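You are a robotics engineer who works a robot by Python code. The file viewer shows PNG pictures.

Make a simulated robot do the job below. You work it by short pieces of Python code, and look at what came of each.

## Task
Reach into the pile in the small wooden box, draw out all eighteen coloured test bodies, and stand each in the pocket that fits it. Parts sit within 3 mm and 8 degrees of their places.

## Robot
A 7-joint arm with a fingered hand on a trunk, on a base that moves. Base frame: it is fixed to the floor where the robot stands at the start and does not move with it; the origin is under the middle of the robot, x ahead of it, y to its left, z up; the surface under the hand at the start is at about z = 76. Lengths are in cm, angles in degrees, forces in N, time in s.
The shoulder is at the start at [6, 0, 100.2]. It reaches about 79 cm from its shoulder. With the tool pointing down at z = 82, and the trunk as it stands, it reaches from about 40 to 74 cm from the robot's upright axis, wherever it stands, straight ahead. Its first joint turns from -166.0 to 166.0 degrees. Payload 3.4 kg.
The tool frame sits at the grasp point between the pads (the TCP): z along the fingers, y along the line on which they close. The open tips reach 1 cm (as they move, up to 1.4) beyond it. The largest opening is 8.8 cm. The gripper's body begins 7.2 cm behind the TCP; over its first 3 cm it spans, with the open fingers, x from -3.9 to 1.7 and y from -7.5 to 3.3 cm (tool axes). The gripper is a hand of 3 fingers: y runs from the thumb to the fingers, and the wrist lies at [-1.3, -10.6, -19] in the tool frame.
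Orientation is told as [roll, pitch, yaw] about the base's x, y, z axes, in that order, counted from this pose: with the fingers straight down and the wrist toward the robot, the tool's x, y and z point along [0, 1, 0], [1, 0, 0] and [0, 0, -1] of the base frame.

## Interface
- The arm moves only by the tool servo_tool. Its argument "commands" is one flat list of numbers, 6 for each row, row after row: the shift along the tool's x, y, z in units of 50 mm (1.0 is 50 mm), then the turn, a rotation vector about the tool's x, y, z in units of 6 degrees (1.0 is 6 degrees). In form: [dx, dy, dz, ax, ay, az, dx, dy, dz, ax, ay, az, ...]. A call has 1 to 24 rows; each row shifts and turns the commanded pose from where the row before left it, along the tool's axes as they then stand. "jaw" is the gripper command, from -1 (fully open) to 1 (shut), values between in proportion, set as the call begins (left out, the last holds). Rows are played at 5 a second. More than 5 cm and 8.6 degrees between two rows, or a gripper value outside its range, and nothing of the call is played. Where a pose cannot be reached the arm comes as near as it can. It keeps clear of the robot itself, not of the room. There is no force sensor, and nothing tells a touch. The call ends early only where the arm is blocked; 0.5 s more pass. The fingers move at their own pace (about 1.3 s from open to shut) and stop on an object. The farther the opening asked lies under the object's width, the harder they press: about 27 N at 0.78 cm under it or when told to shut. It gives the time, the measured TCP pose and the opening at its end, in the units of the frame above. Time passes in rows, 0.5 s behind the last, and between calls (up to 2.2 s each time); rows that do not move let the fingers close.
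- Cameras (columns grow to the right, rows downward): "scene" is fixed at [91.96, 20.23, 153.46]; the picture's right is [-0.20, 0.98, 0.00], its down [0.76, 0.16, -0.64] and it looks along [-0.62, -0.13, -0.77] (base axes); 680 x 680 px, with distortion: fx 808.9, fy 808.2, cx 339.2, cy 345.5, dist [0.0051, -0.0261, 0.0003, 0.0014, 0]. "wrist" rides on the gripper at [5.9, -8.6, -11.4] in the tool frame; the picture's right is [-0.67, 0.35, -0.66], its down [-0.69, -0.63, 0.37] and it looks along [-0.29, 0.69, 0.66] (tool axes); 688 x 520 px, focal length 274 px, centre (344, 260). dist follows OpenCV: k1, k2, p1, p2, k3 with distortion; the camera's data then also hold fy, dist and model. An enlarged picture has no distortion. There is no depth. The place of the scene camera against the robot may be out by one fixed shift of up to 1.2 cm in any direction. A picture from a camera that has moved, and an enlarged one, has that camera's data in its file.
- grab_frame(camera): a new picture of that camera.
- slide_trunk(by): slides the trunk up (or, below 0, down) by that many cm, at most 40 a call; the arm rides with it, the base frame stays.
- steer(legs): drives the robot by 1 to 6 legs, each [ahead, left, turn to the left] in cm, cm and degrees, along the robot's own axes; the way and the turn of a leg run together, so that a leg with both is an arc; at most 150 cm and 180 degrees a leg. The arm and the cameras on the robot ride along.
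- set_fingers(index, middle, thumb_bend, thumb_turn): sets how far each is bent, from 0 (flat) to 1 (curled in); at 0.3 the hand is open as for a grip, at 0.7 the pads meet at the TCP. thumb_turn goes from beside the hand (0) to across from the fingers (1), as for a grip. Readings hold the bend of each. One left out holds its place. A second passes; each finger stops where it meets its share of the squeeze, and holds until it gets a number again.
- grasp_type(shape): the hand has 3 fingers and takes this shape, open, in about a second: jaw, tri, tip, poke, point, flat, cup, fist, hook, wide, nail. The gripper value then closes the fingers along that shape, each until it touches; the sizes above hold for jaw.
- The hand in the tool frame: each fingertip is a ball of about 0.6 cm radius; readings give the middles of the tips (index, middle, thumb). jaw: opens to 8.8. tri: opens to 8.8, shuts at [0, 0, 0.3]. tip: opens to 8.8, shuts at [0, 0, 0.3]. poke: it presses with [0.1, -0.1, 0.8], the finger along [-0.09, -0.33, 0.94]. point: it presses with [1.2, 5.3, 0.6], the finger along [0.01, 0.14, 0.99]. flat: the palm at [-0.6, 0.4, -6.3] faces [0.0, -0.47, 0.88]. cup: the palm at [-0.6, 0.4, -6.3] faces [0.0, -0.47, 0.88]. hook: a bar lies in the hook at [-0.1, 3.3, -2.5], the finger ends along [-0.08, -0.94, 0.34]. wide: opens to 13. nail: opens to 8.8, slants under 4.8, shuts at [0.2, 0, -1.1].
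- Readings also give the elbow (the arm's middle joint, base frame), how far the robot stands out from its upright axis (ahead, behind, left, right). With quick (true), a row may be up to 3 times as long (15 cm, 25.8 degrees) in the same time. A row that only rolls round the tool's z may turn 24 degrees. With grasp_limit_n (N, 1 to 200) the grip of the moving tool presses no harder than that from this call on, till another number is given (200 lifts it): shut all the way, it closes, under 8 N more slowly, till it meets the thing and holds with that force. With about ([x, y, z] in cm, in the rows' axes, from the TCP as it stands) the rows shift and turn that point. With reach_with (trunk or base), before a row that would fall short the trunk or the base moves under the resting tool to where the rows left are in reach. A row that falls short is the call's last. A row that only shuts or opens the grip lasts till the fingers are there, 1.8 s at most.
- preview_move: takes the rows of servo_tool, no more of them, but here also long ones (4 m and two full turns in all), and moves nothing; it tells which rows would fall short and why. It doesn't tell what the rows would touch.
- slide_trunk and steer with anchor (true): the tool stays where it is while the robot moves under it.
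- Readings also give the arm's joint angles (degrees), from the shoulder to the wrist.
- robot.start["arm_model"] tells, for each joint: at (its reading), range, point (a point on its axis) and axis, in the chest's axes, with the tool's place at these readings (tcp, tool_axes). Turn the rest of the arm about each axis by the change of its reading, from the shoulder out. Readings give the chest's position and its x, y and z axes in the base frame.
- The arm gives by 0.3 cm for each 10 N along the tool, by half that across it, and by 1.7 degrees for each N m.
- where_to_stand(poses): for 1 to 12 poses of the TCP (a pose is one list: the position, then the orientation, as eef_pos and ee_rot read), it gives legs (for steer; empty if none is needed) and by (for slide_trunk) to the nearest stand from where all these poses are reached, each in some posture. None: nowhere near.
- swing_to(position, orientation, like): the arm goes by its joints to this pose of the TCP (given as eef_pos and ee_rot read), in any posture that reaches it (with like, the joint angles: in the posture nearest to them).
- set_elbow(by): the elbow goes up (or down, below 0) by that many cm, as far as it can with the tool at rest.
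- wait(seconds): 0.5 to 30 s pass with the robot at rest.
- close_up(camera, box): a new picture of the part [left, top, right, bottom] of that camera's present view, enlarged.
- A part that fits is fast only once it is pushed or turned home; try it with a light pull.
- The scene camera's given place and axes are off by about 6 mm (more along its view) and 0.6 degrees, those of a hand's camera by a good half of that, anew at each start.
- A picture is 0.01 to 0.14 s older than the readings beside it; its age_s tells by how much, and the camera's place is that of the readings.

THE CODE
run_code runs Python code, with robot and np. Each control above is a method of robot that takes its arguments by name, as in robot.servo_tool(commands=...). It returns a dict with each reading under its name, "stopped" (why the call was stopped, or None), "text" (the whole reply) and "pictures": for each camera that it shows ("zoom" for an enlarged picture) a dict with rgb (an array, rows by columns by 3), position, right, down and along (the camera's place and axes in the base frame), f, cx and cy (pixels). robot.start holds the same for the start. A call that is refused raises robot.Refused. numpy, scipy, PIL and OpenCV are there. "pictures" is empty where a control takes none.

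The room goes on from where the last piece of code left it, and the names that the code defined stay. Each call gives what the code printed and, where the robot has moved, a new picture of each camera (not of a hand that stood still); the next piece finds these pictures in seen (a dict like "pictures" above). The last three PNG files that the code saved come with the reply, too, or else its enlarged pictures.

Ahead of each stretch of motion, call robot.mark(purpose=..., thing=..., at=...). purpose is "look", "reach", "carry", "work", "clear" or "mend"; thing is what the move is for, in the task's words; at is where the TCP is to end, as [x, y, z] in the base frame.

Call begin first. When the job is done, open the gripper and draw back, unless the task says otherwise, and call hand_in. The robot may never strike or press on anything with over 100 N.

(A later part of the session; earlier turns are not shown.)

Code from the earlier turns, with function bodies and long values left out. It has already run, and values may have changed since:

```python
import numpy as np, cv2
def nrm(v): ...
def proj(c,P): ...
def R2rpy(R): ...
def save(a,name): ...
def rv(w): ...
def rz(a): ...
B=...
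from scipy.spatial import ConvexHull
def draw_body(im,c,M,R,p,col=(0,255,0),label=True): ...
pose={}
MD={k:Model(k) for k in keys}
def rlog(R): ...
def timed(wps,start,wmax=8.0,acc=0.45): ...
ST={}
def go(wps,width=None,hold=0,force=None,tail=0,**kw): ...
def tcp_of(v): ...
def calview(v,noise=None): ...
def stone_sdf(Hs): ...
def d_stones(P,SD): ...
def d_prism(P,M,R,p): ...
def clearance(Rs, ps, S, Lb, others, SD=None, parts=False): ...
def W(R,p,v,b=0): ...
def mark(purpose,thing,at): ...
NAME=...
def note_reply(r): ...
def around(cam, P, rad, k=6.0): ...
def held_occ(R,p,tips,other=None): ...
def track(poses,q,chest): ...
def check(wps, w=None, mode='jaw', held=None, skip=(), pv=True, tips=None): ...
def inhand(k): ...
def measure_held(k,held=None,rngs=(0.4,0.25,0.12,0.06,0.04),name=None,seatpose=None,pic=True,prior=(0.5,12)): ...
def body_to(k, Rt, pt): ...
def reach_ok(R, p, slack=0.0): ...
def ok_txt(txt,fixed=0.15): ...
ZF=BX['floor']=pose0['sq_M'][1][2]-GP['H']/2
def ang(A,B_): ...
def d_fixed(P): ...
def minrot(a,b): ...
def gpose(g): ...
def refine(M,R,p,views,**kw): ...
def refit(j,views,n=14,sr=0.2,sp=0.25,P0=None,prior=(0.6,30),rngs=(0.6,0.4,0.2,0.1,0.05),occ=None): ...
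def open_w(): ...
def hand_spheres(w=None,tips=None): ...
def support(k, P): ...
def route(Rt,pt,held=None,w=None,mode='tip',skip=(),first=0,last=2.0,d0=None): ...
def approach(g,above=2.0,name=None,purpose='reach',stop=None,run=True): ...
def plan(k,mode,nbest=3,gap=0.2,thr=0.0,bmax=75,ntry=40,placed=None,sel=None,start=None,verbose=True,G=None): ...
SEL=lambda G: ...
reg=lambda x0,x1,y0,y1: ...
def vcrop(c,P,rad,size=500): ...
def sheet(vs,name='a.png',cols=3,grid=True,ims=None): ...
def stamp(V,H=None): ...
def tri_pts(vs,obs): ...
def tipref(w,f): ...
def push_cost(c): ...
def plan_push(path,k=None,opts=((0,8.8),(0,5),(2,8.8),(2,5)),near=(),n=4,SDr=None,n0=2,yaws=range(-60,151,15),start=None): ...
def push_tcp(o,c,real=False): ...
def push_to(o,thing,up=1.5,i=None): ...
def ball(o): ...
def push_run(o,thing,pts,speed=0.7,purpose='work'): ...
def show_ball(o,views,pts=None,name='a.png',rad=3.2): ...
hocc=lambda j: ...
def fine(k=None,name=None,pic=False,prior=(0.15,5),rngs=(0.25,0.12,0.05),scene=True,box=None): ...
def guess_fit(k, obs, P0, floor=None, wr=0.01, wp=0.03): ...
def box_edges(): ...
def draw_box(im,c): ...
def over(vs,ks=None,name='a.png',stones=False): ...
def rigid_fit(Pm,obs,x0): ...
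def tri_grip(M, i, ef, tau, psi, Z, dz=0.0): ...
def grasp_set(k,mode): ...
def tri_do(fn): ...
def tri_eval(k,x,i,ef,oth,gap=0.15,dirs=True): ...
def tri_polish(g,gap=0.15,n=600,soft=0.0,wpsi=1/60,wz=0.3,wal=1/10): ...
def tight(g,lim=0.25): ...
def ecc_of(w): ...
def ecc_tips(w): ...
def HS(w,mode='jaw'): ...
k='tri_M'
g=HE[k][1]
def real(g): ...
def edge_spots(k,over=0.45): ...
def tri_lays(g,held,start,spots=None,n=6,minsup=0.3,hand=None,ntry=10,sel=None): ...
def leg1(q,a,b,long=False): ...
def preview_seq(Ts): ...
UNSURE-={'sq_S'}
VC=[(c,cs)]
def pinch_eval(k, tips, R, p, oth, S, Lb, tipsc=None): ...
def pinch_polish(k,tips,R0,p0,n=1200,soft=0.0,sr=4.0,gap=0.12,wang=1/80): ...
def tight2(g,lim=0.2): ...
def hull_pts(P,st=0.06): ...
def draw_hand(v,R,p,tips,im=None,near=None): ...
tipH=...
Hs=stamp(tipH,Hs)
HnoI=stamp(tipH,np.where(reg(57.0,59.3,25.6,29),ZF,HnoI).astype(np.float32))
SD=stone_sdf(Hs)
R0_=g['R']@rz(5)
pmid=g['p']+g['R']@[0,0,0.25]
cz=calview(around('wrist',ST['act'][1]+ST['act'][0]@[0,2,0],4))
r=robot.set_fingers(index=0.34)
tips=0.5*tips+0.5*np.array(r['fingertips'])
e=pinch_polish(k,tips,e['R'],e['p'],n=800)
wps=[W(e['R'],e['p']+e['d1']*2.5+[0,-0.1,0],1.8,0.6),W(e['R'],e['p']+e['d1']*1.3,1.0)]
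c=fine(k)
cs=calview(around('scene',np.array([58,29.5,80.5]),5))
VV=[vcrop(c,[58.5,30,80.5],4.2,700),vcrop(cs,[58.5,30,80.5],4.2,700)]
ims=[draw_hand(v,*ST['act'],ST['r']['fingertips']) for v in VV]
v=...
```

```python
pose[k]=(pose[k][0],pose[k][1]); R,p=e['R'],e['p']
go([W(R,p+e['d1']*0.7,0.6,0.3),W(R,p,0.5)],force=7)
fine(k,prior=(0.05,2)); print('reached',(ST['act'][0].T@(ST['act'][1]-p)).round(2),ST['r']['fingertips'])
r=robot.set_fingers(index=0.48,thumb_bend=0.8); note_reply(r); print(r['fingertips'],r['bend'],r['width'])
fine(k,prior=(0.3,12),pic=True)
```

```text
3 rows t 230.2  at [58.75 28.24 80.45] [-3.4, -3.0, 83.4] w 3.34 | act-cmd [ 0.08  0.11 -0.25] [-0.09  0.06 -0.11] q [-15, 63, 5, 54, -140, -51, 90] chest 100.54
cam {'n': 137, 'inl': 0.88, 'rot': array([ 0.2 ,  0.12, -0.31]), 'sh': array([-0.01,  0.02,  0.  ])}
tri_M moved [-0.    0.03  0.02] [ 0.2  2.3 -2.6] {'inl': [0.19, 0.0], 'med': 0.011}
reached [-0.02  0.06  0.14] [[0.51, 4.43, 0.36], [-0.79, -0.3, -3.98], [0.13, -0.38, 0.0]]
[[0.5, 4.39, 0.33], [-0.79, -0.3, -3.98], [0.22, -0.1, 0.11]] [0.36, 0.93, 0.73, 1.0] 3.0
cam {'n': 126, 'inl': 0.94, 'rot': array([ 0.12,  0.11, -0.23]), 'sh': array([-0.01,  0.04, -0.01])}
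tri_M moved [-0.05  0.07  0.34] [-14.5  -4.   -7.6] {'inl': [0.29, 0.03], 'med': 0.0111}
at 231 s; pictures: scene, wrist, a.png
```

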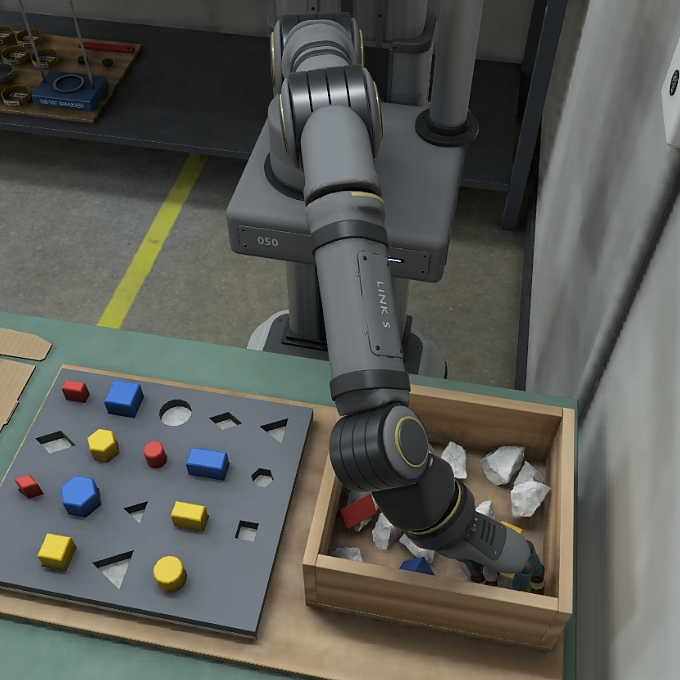

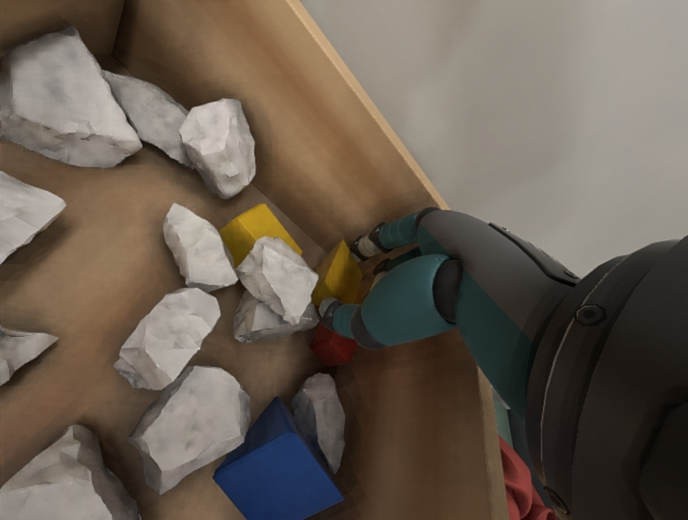

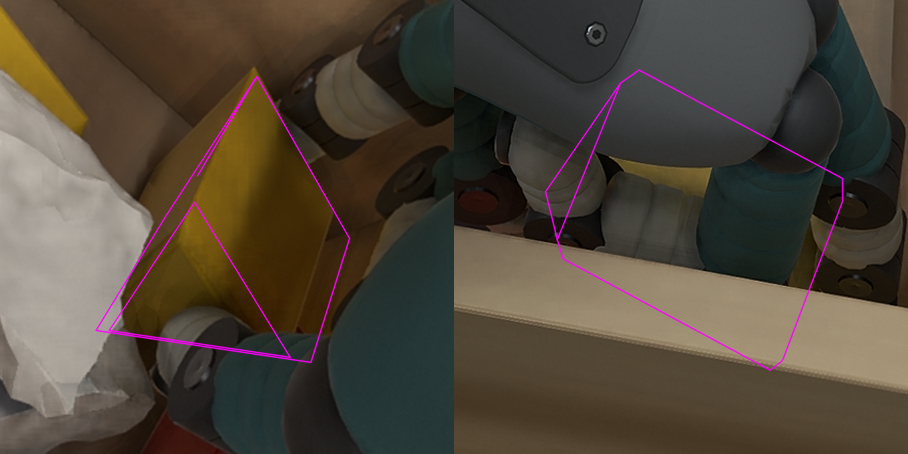

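```python
c=ST['wview']; cz=calview(around('wrist',np.array([58.3,30,80.2]),4.5))
VV=[vcrop(c,[58.3,30,80.2],3.6,700),vcrop(VC[0][0],[58.3,30,80.2],3.6,700)]
for v in VV: v['rgb']=np.clip(v['rgb'].astype(float)*1.5,0,255).astype(np.uint8)
sheet(VV,cols=2)
```

```text
at 231 s; pictures: a.png
```

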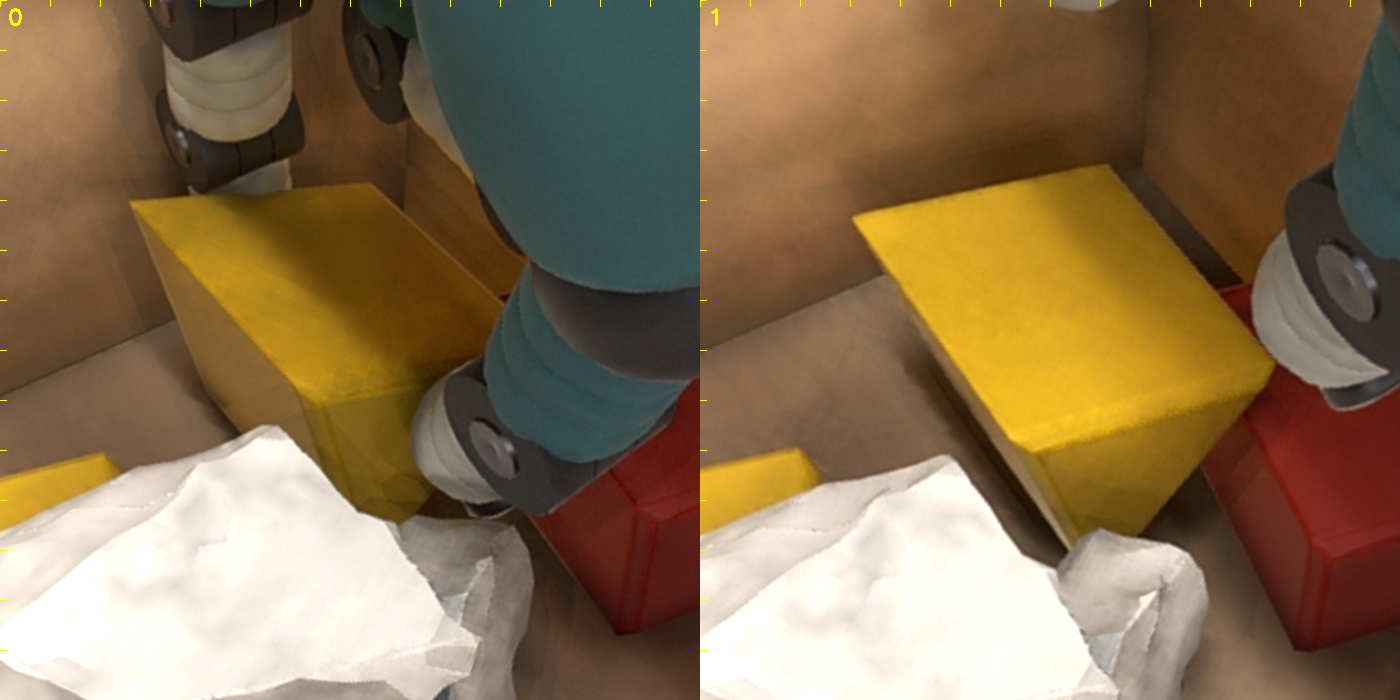

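```python
Rb0=e['R']@e['Rt'].T; pb0=e['p']-Rb0@e['ot']
pose[k]=guess_fit(k,[(VV[0],[(131,202),(373,183),(318,400)])],(Rb0,pb0+[0,0.3,0]),floor=ZF,wr=0.05,wp=0.2)
R_,p_=ST['act']; refit(k,[c],n=4,sr=0.02,sp=0.04,prior=(0.1,3),rngs=(0.12,0.06),occ=hocc(k),floor=ZF)
h0=inhand(k); mark('carry',NAME[k],[43,4,81]); r=go([W(R_,p_+[-0.2,-0.3,1.0],0.8,0.5),W(R_,p_+[-0.5,-0.6,2.8],1.2)]); print(r['fingertips'])
R_,p_=ST['act']; pose[k]=(R_@h0[1],R_@h0[2]+p_); fine(k,prior=(0.2,6),pic=True); held=inhand(k); print((held[2]-h0[2]).round(2),np.degrees(rlog(held[1]@h0[1].T)).round(1))
```

```text
tri_M click cost 0.008 [58.22 30.34 80.05] [2. 6. 1.]
tri_M [58.17 30.42 80.03] moved [-0.05  0.08 -0.03] 1 {'inl': [0.28], 'med': 0.0046} lowest 0.0
3 rows t 232.2  at [58.32 27.68 83.19] [-3.4, -3.0, 83.4] w 3.0 | act-cmd [ 0.15  0.15 -0.31] [-0.17  0.03 -0.06] q [-15, 58, 5, 57, -139, -52, 90] chest 100.53
[[0.5, 4.39, 0.33], [-0.79, -0.3, -3.98], [0.22, -0.1, 0.11]]
cam {'n': 187, 'inl': 0.92, 'rot': array([ 0.24,  0.14, -0.47]), 'sh': array([-0.04, -0.06, -0.04])}
tri_M moved [-0.    0.   -0.06] [-0.9 -0.6 -0.1] {'inl': [0.61, 0.32], 'med': 0.0048}
[-0.03  0.06  0.03] [ 1.  -0.9 -0.5]
at 232 s; pictures: scene, wrist, a.png
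```

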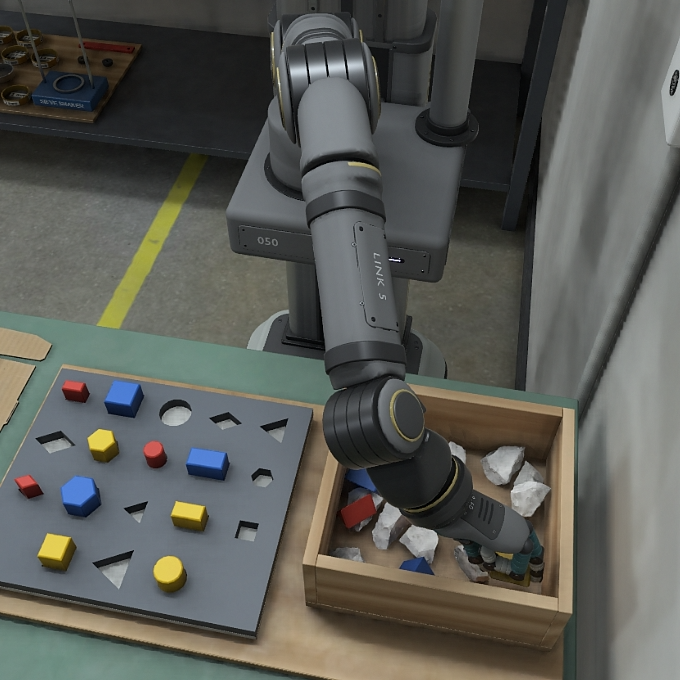

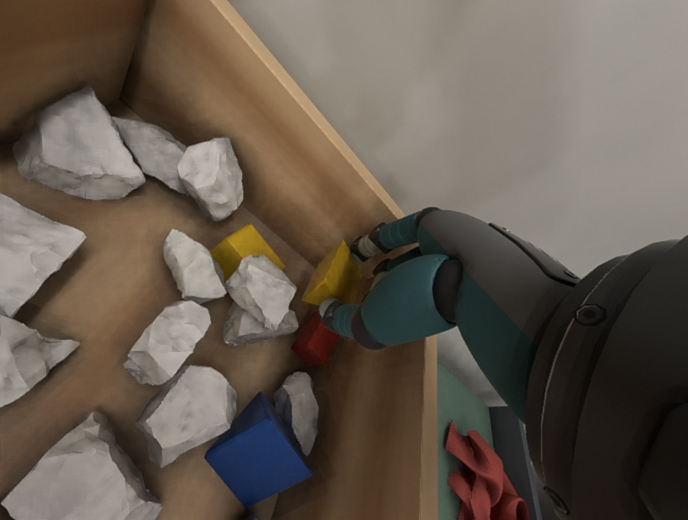

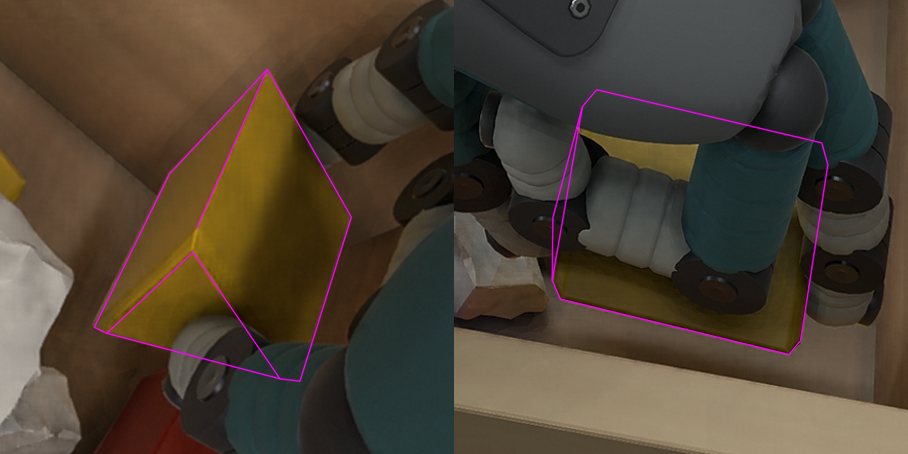

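```python
VC.append((ST['wview'],None)); VIEWS_BOX=[(VC[0][0],None),(ST['wview'],None)]
tp=np.array(ST['r']['fingertips']); tp2=tp.copy(); tp2[0,1]+=0.35; tp2[2,1]-=0.4
Sa,La=hand_spheres(tips=tp); Sb,Lb_=hand_spheres(tips=tp2); hand=(np.vstack([Sa,Sb]),np.r_[La,Lb_])
gr=dict(k=k,w=3.6)
lays=tri_lays(gr,held,(ST['q'],ST['act']),hand=hand,n=8)
```

```text
[42.8  4.2] lay [41.  1. 86.] total -0.32 ef 2 tri_M tip cost -0.83 cl 0.50 al 0 cv 0 mg 1.05/1.55 beta -33 h 1.20 w 2.68 lift 0.1 pick [ 58 -30  -1] place [-33  -1  91]
      [   8.   61.   -4.   67. -145.  -96.   86.] [ 42.  54.  10. 127. -78. -79.  45.] [  25.   24.   11.  129. -100.  -42.   -7.]
[42.9  1.2] lay [41.  1. 86.] total -0.08 ef 2 tri_M tip cost -0.82 cl 0.50 al 0 cv 0 mg 1.05/1.55 beta -33 h 1.20 w 2.68 lift 0.1 pick [ 58 -30  -1] place [-33  -1  91]
      [  11.   63.   -6.   64. -146.  -99.   84.] [ 45.  54.   8. 124. -82. -80.  49.] [  25.   24.   11.  129. -100.  -42.   -7.]
[42.9 -1.8] lay [41.  1. 86.] total 0.38 ef 2 tri_M tip cost -0.62 cl 0.50 al 0 cv 0 mg 0.75/1.55 beta -33 h 0.90 w 2.68 lift 0.1 pick [ 58 -30  -1] place [-33  -1  91]
      [  13.   65.   -7.   60. -147. -102.   83.] [ 48.  54.   6. 120. -87. -81.  53.] [  26.   24.   12.  129. -101.  -42.   -6.]
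[42.9 -4.8] lay [41.  1. 86.] total 0.66 ef 2 tri_M tip cost -0.51 cl 0.50 al 0 cv 0 mg 0.75/1.55 beta -33 h 0.90 w 2.68 lift 0.1 pick [ 58 -30  -1] place [-33  -1  91]
      [  21.   67.    1.   55. -155. -104.   84.] [  65.   58.   19.  115. -100.  -72.   58.] [  47.   27.   34.  129. -109.  -34.   -3.]
[42.9 -4.8] lay [ 41.   1. -94.] total 2.09 ef 0 tri_M tip cost -0.25 cl 0.44 al 0 cv 0 mg 0.75/1.55 beta -38 h 0.90 w 2.68 lift 0.1 pick [ 52  29 179] place [-38  -1 151]
      [ -92.   63.  -68.  141. -158.   -8.  -52.] [ -68.   79.  -72.   98. -144.  -74.   17.] [ -18.   54.  -42.   92. -116. -100.  -31.]
[42.8  4.2] lay [ 41.   1. -94.] total 2.39 ef 0 tri_M tip cost 0.70 cl 0.50 al 0 cv 0 mg 0.75/1.55 beta 38 h 0.90 w 2.68 lift 0.1 pick [ -52   29 -178] place [ 38  -1 -90]
      [-32.  29.   6. 131. 103. -57.  32.] [ 64.  65.  64. 102. 160. -70. -26.] [  9.  34.  38. 130.  87. -68.  23.]
[42.9 -1.8] lay [ 41.   1. -94.] total 2.53 ef 0 tri_M tip cost 0.45 cl 0.50 al 0 cv 0 mg 0.75/1.55 beta -48 h 0.90 w 2.68 lift 0.1 pick [ 42  29 179] place [-48  -1 152]
      [-16.  26.  11. 138.  89. -55.  35.] [ -9.  39.  11. 102. 146. -70.  64.] [ 66.  80.  72.  94. 160. -74.  17.]
[42.9  1.2] lay [ 41.   1. -94.] total 2.54 ef 0 tri_M tip cost 0.66 cl 0.50 al 0 cv 0 mg 0.45/1.55 beta 38 h 0.60 w 2.68 lift 0.1 pick [ -52   29 -178] place [ 38  -1 -90]
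      [-24.  27.   9. 135.  96. -56.  34.] [ 66.  65.  62.  99. 160. -74. -30.] [ 10.  33.  39. 130.  87. -68.  22.]
at 232 s; pictures: none, as the robot has not moved
```

```python
print([round(support(k,o[1]),2) for o in lays[:3]])
o=lays[1]; P=o[1]; T=o[2]
wps=route(T[0],T[1]+[0,0,0.7],held,first=0,last=1.5); assert ok_txt(check(wps,held=held),0.0)
mark('carry',NAME[k],T[1]); r=go(wps); print(r['fingertips'])
measure_held(k,held); print('off',(pose[k][1]-P[1]).round(2),np.degrees(rlog(pose[k][0]@P[0].T)).round(1))
```

```text
[np.float64(0.97), np.float64(0.97), np.float64(0.97)]
path height 92.5 room 0.70
rows 13 hand: fixed 0.49@0% bodies 2.32@99% stones 1.46@0% | body (after 4 cm): [0.7  4.16 9.  ] | ik 0.01 arm 3.8 q [11, 61, -5, 65, -147, -99, 85] | every row is in reach
13 rows t 236.4  at [43.75 -1.03 80.92] [40.8, 0.9, 86.5] w 3.0 | act-cmd [ 0.19 -0.01 -0.15] [-0.16  0.02  0.1 ] q [11, 62, -4, 64, -148, -99, 86] chest 100.36
[[0.5, 4.39, 0.33], [-0.79, -0.3, -3.98], [0.22, -0.1, 0.11]]
cam {'n': 52, 'inl': 0.9, 'rot': array([0.06, 0.02, 0.14]), 'sh': array([ 0.04,  0.11, -0.03])} body {'inl': [0.85, 0.55], 'med': 0.0057}
off [ 0.14 -0.01  0.81] [ 0.2  0.3 -0.2]
at 236 s; pictures: scene, wrist, a.png
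```

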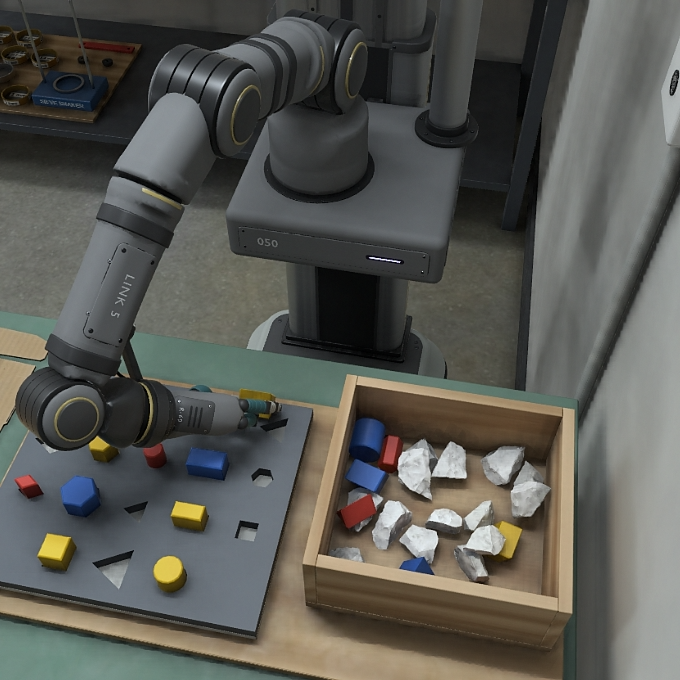

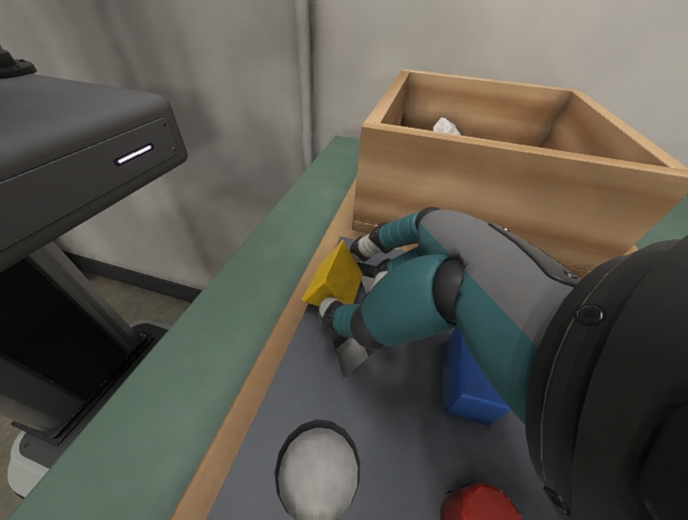

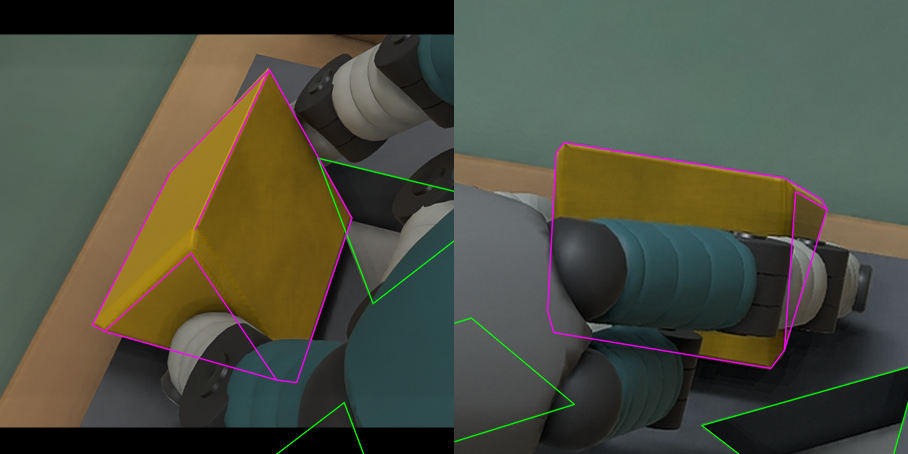

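```python
go([(*body_to(k,P[0],P[1]+[0,0,0.35]),1.0,0.2),(*body_to(k,P[0],P[1]+[0,0,-0.02]),0.5)]); pose[k]=P
R_,p_=ST['act']; mark('clear',NAME[k],p_+[0,0,3])
r=robot.set_fingers(index=0.31,thumb_bend=0.66); note_reply(r); print(r['fingertips'])
fine(k,prior=(0.2,6))
wps=[W(R_,p_+[0,0,3.0],1.8)]; check(wps,pv=False); go(wps)
fine(k,prior=(0.2,6),pic=True)
TSEL=lambda G:(np.abs(G['tau'])<5)&(G['mg']>0.4)
gs=tri_do(lambda:plan(k,'tip',nbest=5,gap=0.2,thr=0.12,ntry=25,bmax=60,sel=TSEL))
```

```text
2 rows t 237.4  at [43.73 -0.96 80.23] [40.8, 0.9, 86.5] w 2.99 | act-cmd [ 0.31  0.04 -0.02] [ 0.02  0.31 -0.24] q [11, 62, -4, 64, -148, -98, 85] chest 100.36
[[0.54, 4.92, 0.33], [-0.79, -0.3, -3.98], [0.28, -1.14, 0.34]]
cam {'n': 17, 'inl': 0.94, 'rot': array([ 0.02, -0.01,  0.05]), 'sh': array([ 0.08,  0.19, -0.06])}
tri_M moved [-0.16 -0.21  0.01] [ 0.1  0.2 -0.6] {'inl': [0.65, 0.48], 'med': 0.0034}
rows 3 hand: fixed 0.23@0% bodies 0.59@0% stones 8.52@0% | ik 0.02 arm 3.9 q [11, 57, -4, 67, -148, -100, 86]
3 rows t 240.0  at [43.65 -0.94 83.12] [40.4, 0.9, 86.5] w 4.33 | act-cmd [ 0.14  0.17 -0.19] [-0.   -0.05 -0.1 ] q [11, 58, -4, 66, -147, -100, 86] chest 100.36
cam {'n': 25, 'inl': 0.92, 'rot': array([-0.04,  0.02, -0.01]), 'sh': array([-0.04, -0.  , -0.14])}
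tri_M moved [ 0.02 -0.07  0.11] [-1.2  0.2  0.7] {'inl': [0.7, 0.19], 'med': 0.005}
tri_M tip cost -0.84 cl 0.65 al 0 cv 0 mg 0.45/1.55 beta -33 h 0.60 w 2.68 lift 0.1 pick [ 57 -30   0] place [-33  -1  91]
      [ 47.  52.   9. 124. -84. -79.  50.] [  28.   23.   14.  129. -102.  -41.   -5.]
tri_M tip cost 0.41 cl 0.65 al 0 cv 0 mg 1.05/1.55 beta -48 h 1.20 w 2.68 lift 0.1 pick [ 42 -30   0] place [-48  -1  92]
      [ 42.  42.   8. 136. -70. -73.  36.] [ 27.  25.  11. 137. -78. -48. -40.]
tri_M tip cost 0.77 cl 0.65 al 0 cv 0 mg 1.05/1.55 beta 38 h 1.20 w 2.68 lift 0.1 pick [ -51   29 -178] place [38 -1 30]
      [  28.   40.   11.  100. -157.  -74.  -62.] [  22.   38.    3.  109. -113.  -55.   92.]
tri_M tip cost 1.36 cl 0.65 al 0 cv 0 mg 0.75/1.55 beta 38 h 0.90 w 2.68 lift 0.1 pick [ -51   29 -178] place [ 38  -1 -90]
      [  28.   40.   11.   99. -158.  -74.  -62.] [ -95.   64.  -70.  130. -160.  -21.  -54.]
tri_M tip cost 1.37 cl 0.65 al 0 cv 0 mg 0.75/1.55 beta 53 h 0.90 w 2.68 lift 0.1 pick [ -36   28 -178] place [53 -1 30]
      [  21.   32.    7.  108. -159.  -64.  -50.] [  21.   47.   -0.  101. -112.  -70.   99.]
at 240 s; pictures: scene, wrist, a.png
```

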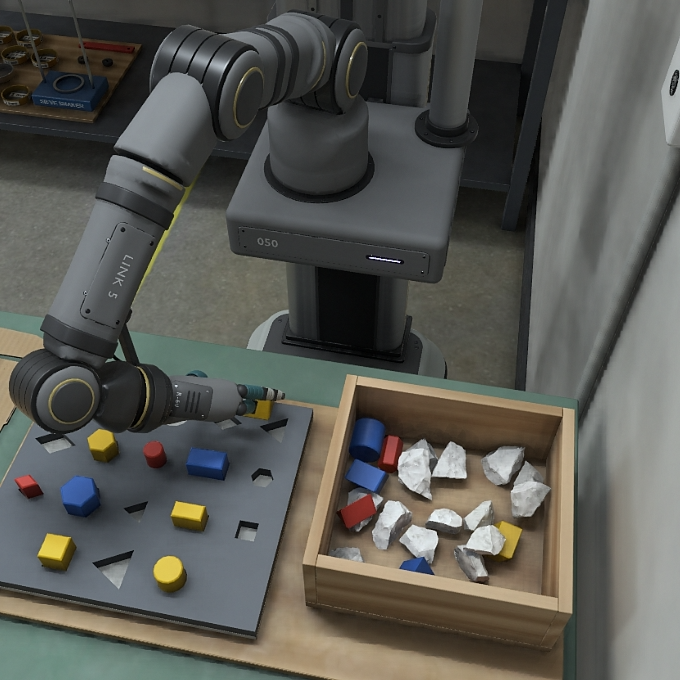

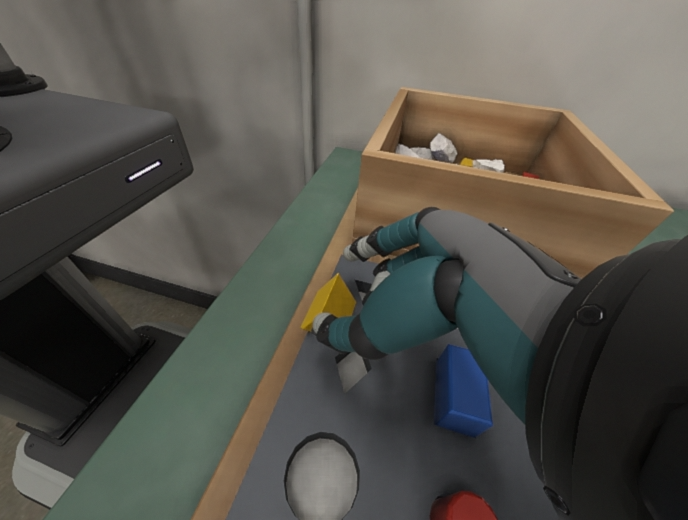

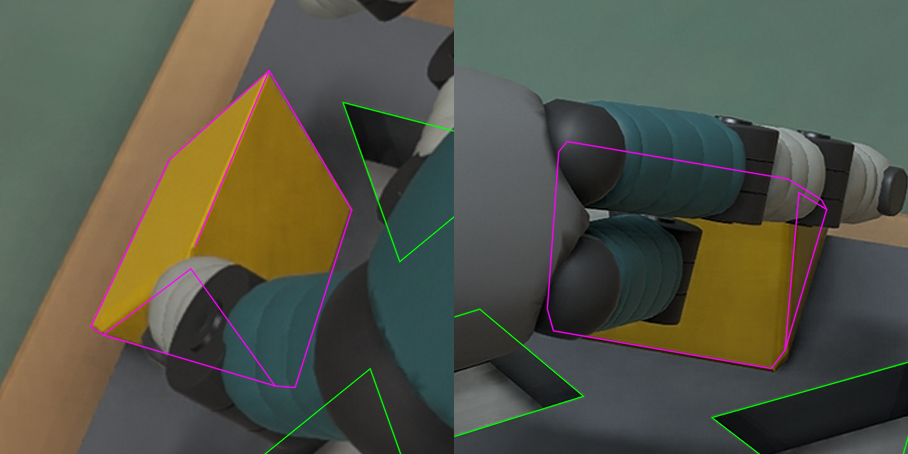

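```python
def snap(k,z0=None):
    z0=B['o'][2] if z0 is None else z0; M=MD[k]; R,p=pose[k]; n=M.N@R.T; f=n[:,2].argmin(); R=minrot(n[f],np.array([0,0,-1.]))@R; p=np.r_[p[:2],z0+M.D[f]]; print('snap',(p-pose[k][1]).round(2),round(float(ang(R,pose[k][0])),1)); pose[k]=(R,p)
snap(k)
gs=tri_do(lambda:plan(k,'tip',nbest=2,gap=0.2,thr=0.12,ntry=15,bmax=60,sel=lambda G:(np.abs(G['tau'])<1)&(G['mg']>0.7)))
g=gs[0]; g['wo']=3.1
wps=approach(g,run=False); ps=timed(wps,ST['cmd']); Q,worst,ac=track(ps,ST['q'],ST['chest']); print(Q[::3].round().astype(int))
approach(g)
print(ST['r']['shape'],ST['r']['fingertips'])
fine(k,pic=True)
```

```text
snap [ 0.    0.   -0.12] 1.2
tri_M tip cost -0.83 cl 0.62 al 0 cv 0 mg 0.75/1.55 beta -33 h 0.90 w 2.68 lift 0.1 pick [ 58 -30  -1] place [-33  -1  91]
      [ 47.  54.   9. 124. -84. -79.  49.] [  28.   23.   14.  129. -101.  -41.   -6.]
tri_M tip cost 0.36 cl 0.63 al 0 cv 0 mg 1.05/1.55 beta -48 h 1.20 w 2.68 lift 0.1 pick [ 43 -31   0] place [-48  -1  92]
      [ 43.  44.   8. 135. -70. -73.  36.] [ 28.  25.  11. 137. -78. -48. -40.]
low path 0.5 room 1.11
rows 13 hand: fixed 2.21@98% bodies 0.42@0% stones 9.00@0% | ik 0.01 arm 3.9 q [49, 49, 10, 128, -86, -79, 50] | every row is in reach
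[[  13   56   -4   69 -146  -99   86]
 [  24   49    1   85 -133  -89   83]
 [  35   45    4  103 -117  -81   75]
 [  44   44    7  120  -98  -77   62]
 [  49   49   10  128  -86  -79   50]]
low path 0.5 room 1.11
rows 13 hand: fixed 2.21@98% bodies 0.42@0% stones 9.00@0% | ik 0.01 arm 3.9 q [49, 49, 10, 128, -86, -79, 50] | every row is in reach
13 rows t 243.8  at [41.25 -0.29 81.84] [58.4, -30.3, -0.6] w 3.17 | act-cmd [ 0.05  0.03 -0.28] [0.13 0.12 0.08] q [43, 49, 4, 128, -83, -83, 51] chest 100.38
tip [[0.04, 2.19, 0.43], [-0.73, -0.34, -3.92], [0.05, -2.28, 0.23]]
cam {'n': 28, 'inl': 1.0, 'rot': array([ 0.03,  0.03, -0.05]), 'sh': array([-0.05,  0.01,  0.03])}
tri_M moved [0.02 0.07 0.03] [ 0.2 -1.2 -0.8] {'inl': [0.56, 0.54], 'med': 0.0036}
at 244 s; pictures: scene, wrist, a.png
```

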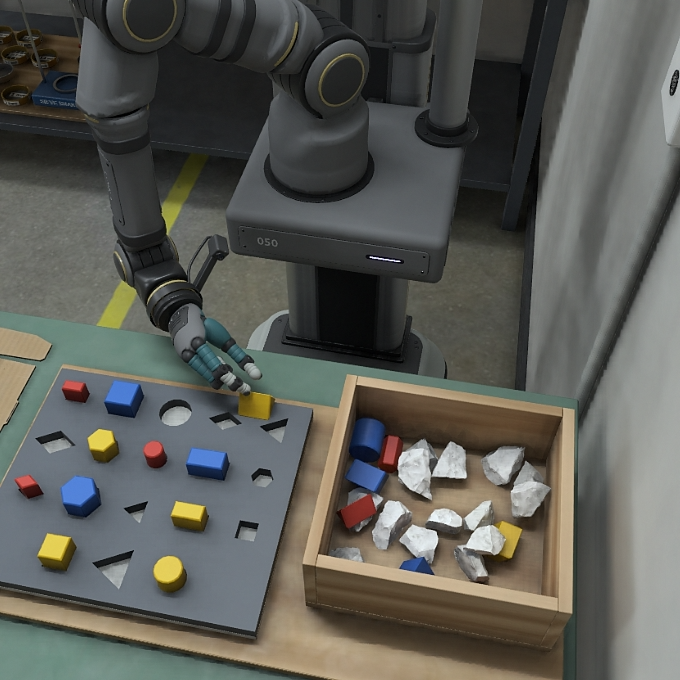

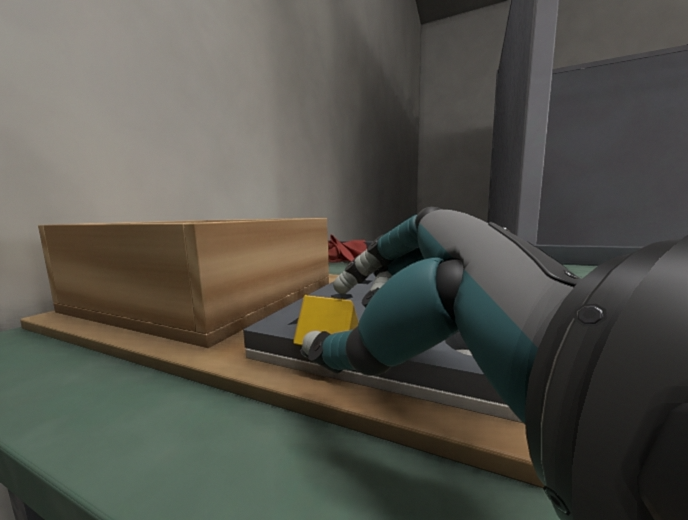

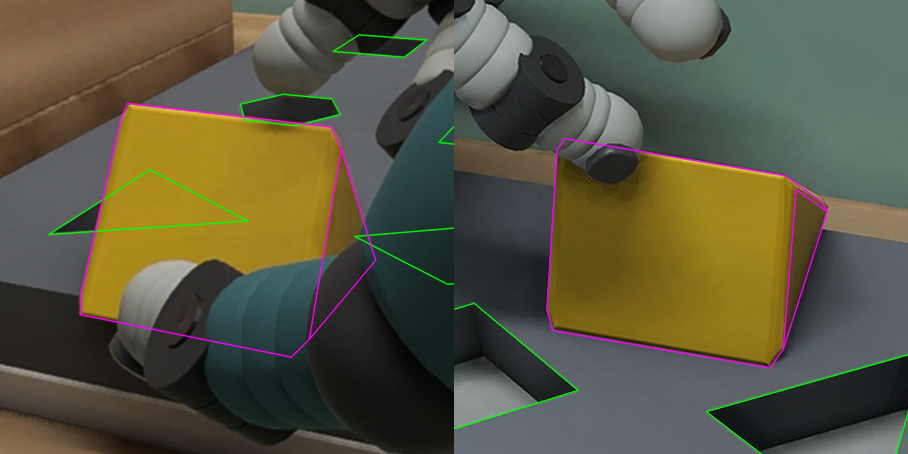

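```python
R_,p_=ST['act']; tp=np.array(ST['r']['fingertips']); Tw=tp@R_.T+p_
cw=ST['wview']; cs=calview(around('scene',p_,4.0))
VB=[vcrop(c_,Tw[j],1.3,450) for j in (2,0) for c_ in (cw,cs)]
ims=[]
for v,j in zip(VB,(2,2,0,0)):
    im=np.clip(v['rgb']*1.3,0,255).astype(np.uint8); u=proj(v,Tw[j]); cv2.circle(im,(int(u[0]),int(u[1])),int(0.6/1.3*225),(0,255,255),1,cv2.LINE_AA); ims.append(im)
    print(j,(R_.T@v['right']).round(2),(R_.T@v['down']).round(2))
sheet(VB,cols=4,ims=ims)
```

```text
2 [-0.67  0.45 -0.59] [-0.62 -0.78  0.11]
2 [ 0.65 -0.32  0.69] [-0.61  0.33  0.72]
0 [-0.66  0.36 -0.66] [-0.67 -0.68  0.29]
0 [ 0.65 -0.34  0.68] [-0.59  0.33  0.74]
at 244 s; pictures: a.png
```

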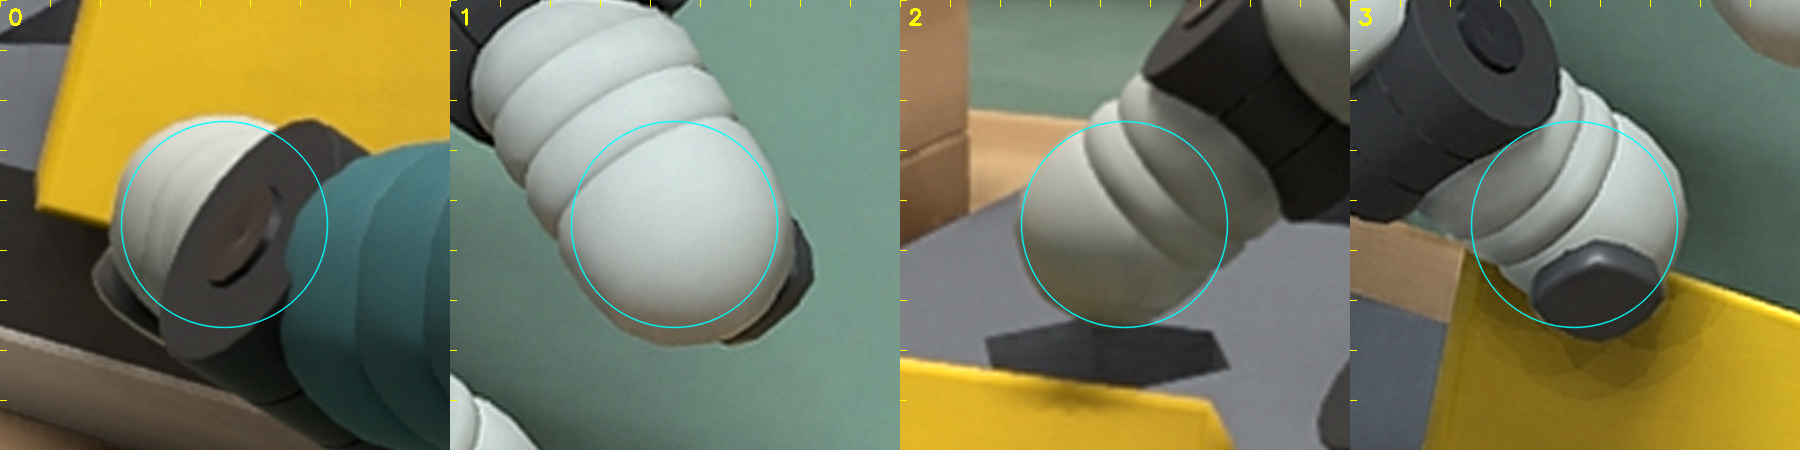

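```python
open('/workdir/runs/start0/lib59.py','w').write('''
def snap(k,z0=None):
    z0=B['o'][2] if z0 is None else z0; M=MD[k]; R,p=pose[k]; n=M.N@R.T; f=n[:,2].argmin(); R=minrot(n[f],np.array([0,0,-1.]))@R; p=np.r_[p[:2],z0+M.D[f]]; print('snap',(p-pose[k][1]).round(2),round(float(ang(R,pose[k][0])),1)); pose[k]=(R,p)
TIPZ={0:np.array([0.04,0,0.36]),2:np.array([0.02,0,0.26])}
def edge_off(g,T=None):
    # sideways offset of each ball from the triangle's middle plane through the gripped edge, and the slant it makes
    k=g['k']; R_,p_=T or ST['act']; Rb,pb=pose[k]; t=np.array(ST['r']['fingertips'],float)
    for j in (0,2): t[j,[0,2]]=0.35*t[j,[0,2]]+0.65*TIPZ[j][[0,2]]
    Q=(t@R_.T+p_-pb)@Rb; Pv=np.r_[MD[k].P[g['ei']],0]; c=nrm(Pv); l=np.cross([0,0,1.],c); e,f=Q[g['ef']],Q[2-g['ef']]; u=nrm(e-f)
    ec=e-u*((e-Pv)@c-0.5)/(u@c); fc=f-u*((f+0.5*Pv)@c+0.5)/(u@c); line=nrm(Pv-(fc+0.5*c)*[1,1,0]); want=Pv+0.5*line; d=(ec-want)@l
    print('edge ball off %.3f, face ball %.2f, gaps %.2f %.2f, along %.2f %.2f'%(d,fc@l,(e-Pv)@c-0.63,-(f+0.5*Pv)@c-0.6,e[2],f[2])); return -d*(Rb@l)
def tri_down(g):
    R,p=gpose(g); p=p+edge_off(g,(R,p)); go([W(R,p+g['d1']*1.0,1.0,0.5),W(R,p,0.6)]); fine(g['k'],prior=(0.1,3),pic=True); return edge_off(g)
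''')
exec(open('/workdir/runs/start0/lib59.py').read())
snap(k); d=tri_down(g); print(d.round(3))
```

```text
snap [ 0.    0.   -0.03] 1.2
edge ball off 0.005, face ball 0.02, gaps 0.29 0.27, along 0.84 0.82
3 rows t 244.8  at [42.28  0.09 80.09] [57.9, -30.6, -1.0] w 3.17 | act-cmd [-0.04  0.22 -0.23] [-0.21  0.1   0.1 ] q [42, 53, 5, 124, -81, -82, 49] chest 100.38
cam {'n': 2, 'inl': 1.0, 'rot': array([-0.04, -0.  , -0.  ]), 'sh': array([ 0.02, -0.06, -0.06])}
tri_M moved [-0.05  0.04  0.01] [ 0.6 -0.1 -0.6] {'inl': [0.71, 0.42], 'med': 0.0075}
edge ball off 0.071, face ball 0.08, gaps 0.28 0.28, along 0.81 0.71
[-0.04 -0.    0.06]
at 245 s; pictures: scene, wrist, a.png
```

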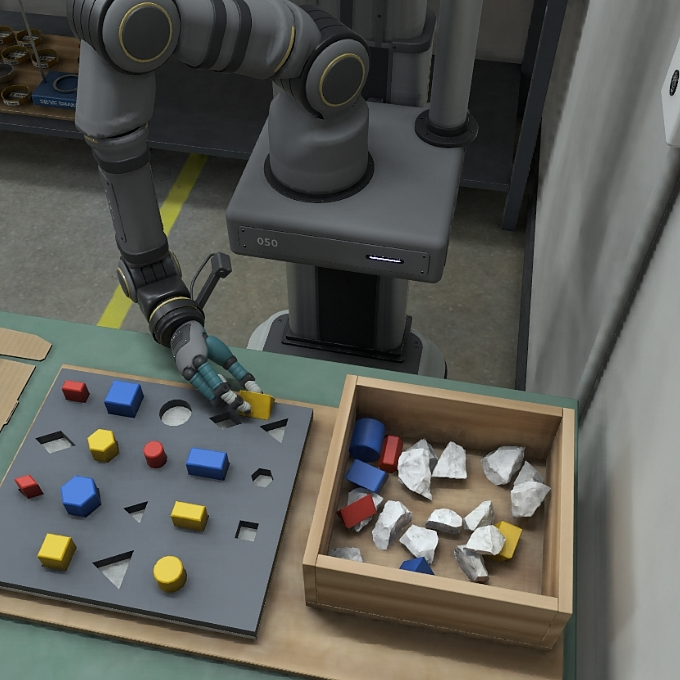

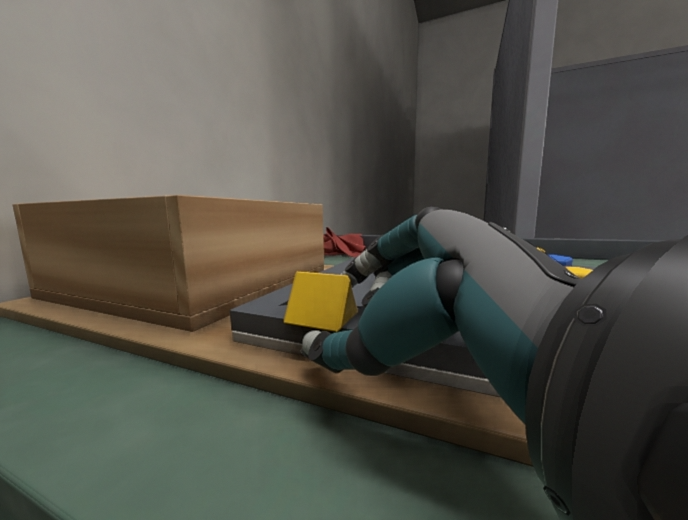

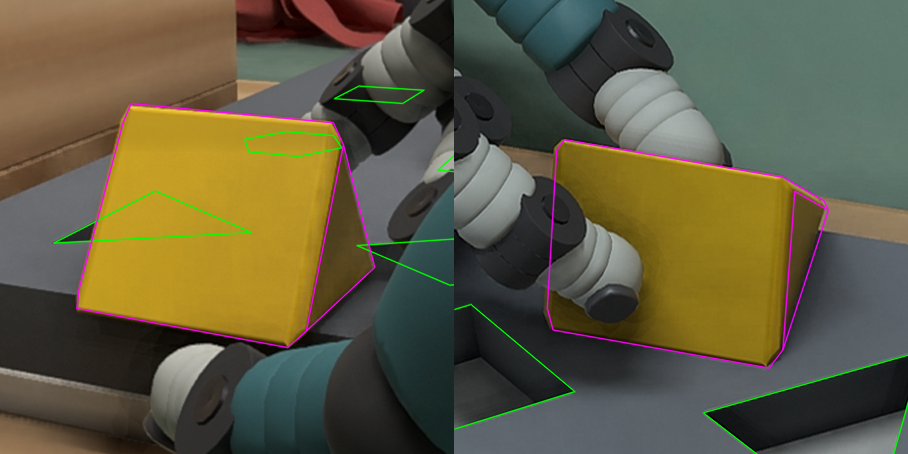

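```python
def reg_on(k):
    v=around('wrist',pose[k][1],4.0); R_,p_=ST['act']; c0=calview(v); occ=held_occ(R_,p_,ST['r']['fingertips'])
    R,p,info=refine(MD[k],*pose[k],[c0],occ=occ,prior=(0.15,0.4),rngs=(0.2,0.1,0.05)); Q=pose[k][0]@R.T; Ra,pa=tcp_of(v); ST['act']=(Q@Ra,pose[k][1]+Q@(pa-p)); print('hand moved by',(ST['act'][1]-p_).round(2),info)
snap(k); reg_on(k); d=edge_off(g); print(d.round(3))
if np.linalg.norm(d)>0.04:
    R_,p_=ST['act']; go([W(R_,p_+d,0.4)]); reg_on(k); d=edge_off(g)
```

```text
snap [ 0.    0.   -0.01] 0.6
hand moved by [ 0.04  0.01 -0.  ] {'inl': [0.78], 'med': 0.003}
edge ball off 0.100, face ball 0.10, gaps 0.24 0.32, along 0.78 0.71
[-0.05  0.    0.09]
1 rows t 245.3  at [42.28  0.09 80.  ] [57.8, -30.6, -1.1] w 3.17 | act-cmd [ 0.01  0.22 -0.41] [-0.18  0.2   0.04] q [42, 53, 5, 125, -81, -82, 49] chest 100.38
hand moved by [ 0.07 -0.04  0.02] {'inl': [0.78], 'med': 0.0029}
edge ball off 0.106, face ball 0.11, gaps 0.24 0.32, along 0.76 0.70
at 245 s; pictures: scene, wrist
```

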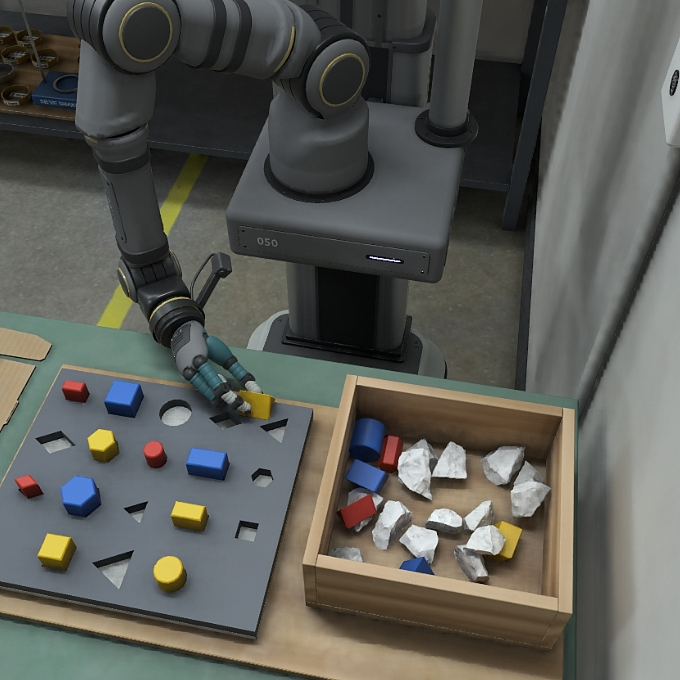

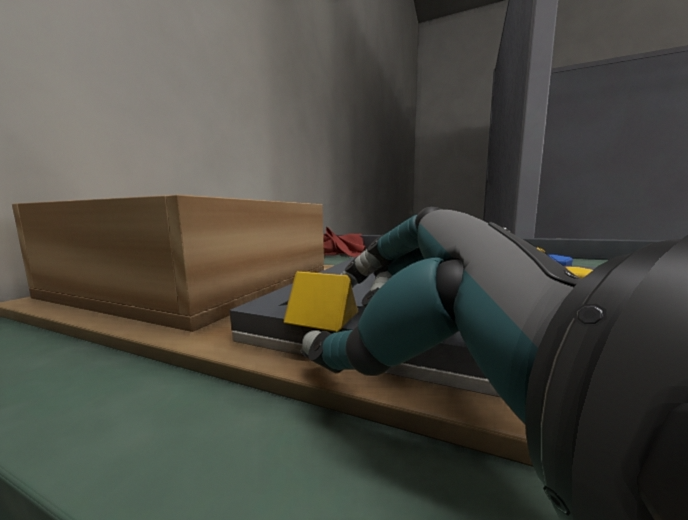

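```python
R_,p_=ST['act']; go([W(R_,p_+d*1.2,0.4)]); reg_on(k); d=edge_off(g)
if np.linalg.norm(d)<0.07:
    r=go([],hold=1,width=0.0,force=5); print(r['fingertips']); fine(k,prior=(0.3,12),pic=True); edge_off(g)
```

```text
1 rows t 245.7  at [42.2   0.1  80.22] [57.9, -30.5, -1.0] w 3.17 | act-cmd [-0.    0.24 -0.3 ] [-0.15  0.15 -0.03] q [42, 53, 5, 125, -81, -82, 49] chest 100.38
hand moved by [ 0.06 -0.03 -0.12] {'inl': [0.82], 'med': 0.0043}
edge ball off -0.024, face ball -0.00, gaps 0.28 0.28, along 0.73 0.68
1 rows t 246.8  at [42.2   0.09 80.22] [57.9, -30.5, -1.0] w 2.27 | act-cmd [-0.    0.22 -0.3 ] [-0.16  0.13 -0.03] q [42, 53, 5, 125, -81, -82, 49] chest 100.38
[[0.04, 1.62, 0.33], [-0.7, -0.3, -4.43], [0.04, -1.94, 0.15]]
cam {'n': 3, 'inl': 1.0, 'rot': array([-0.04,  0.05, -0.03]), 'sh': array([ 0.02, -0.07, -0.09])}
tri_M moved [-0.14 -0.07  0.02] [ 0.1 -0.2 -0.3] {'inl': [0.56, 0.52], 'med': 0.0056}
edge ball off -0.005, face ball 0.03, gaps -0.15 -0.20, along 0.77 0.68
at 247 s; pictures: scene, wrist, a.png
```

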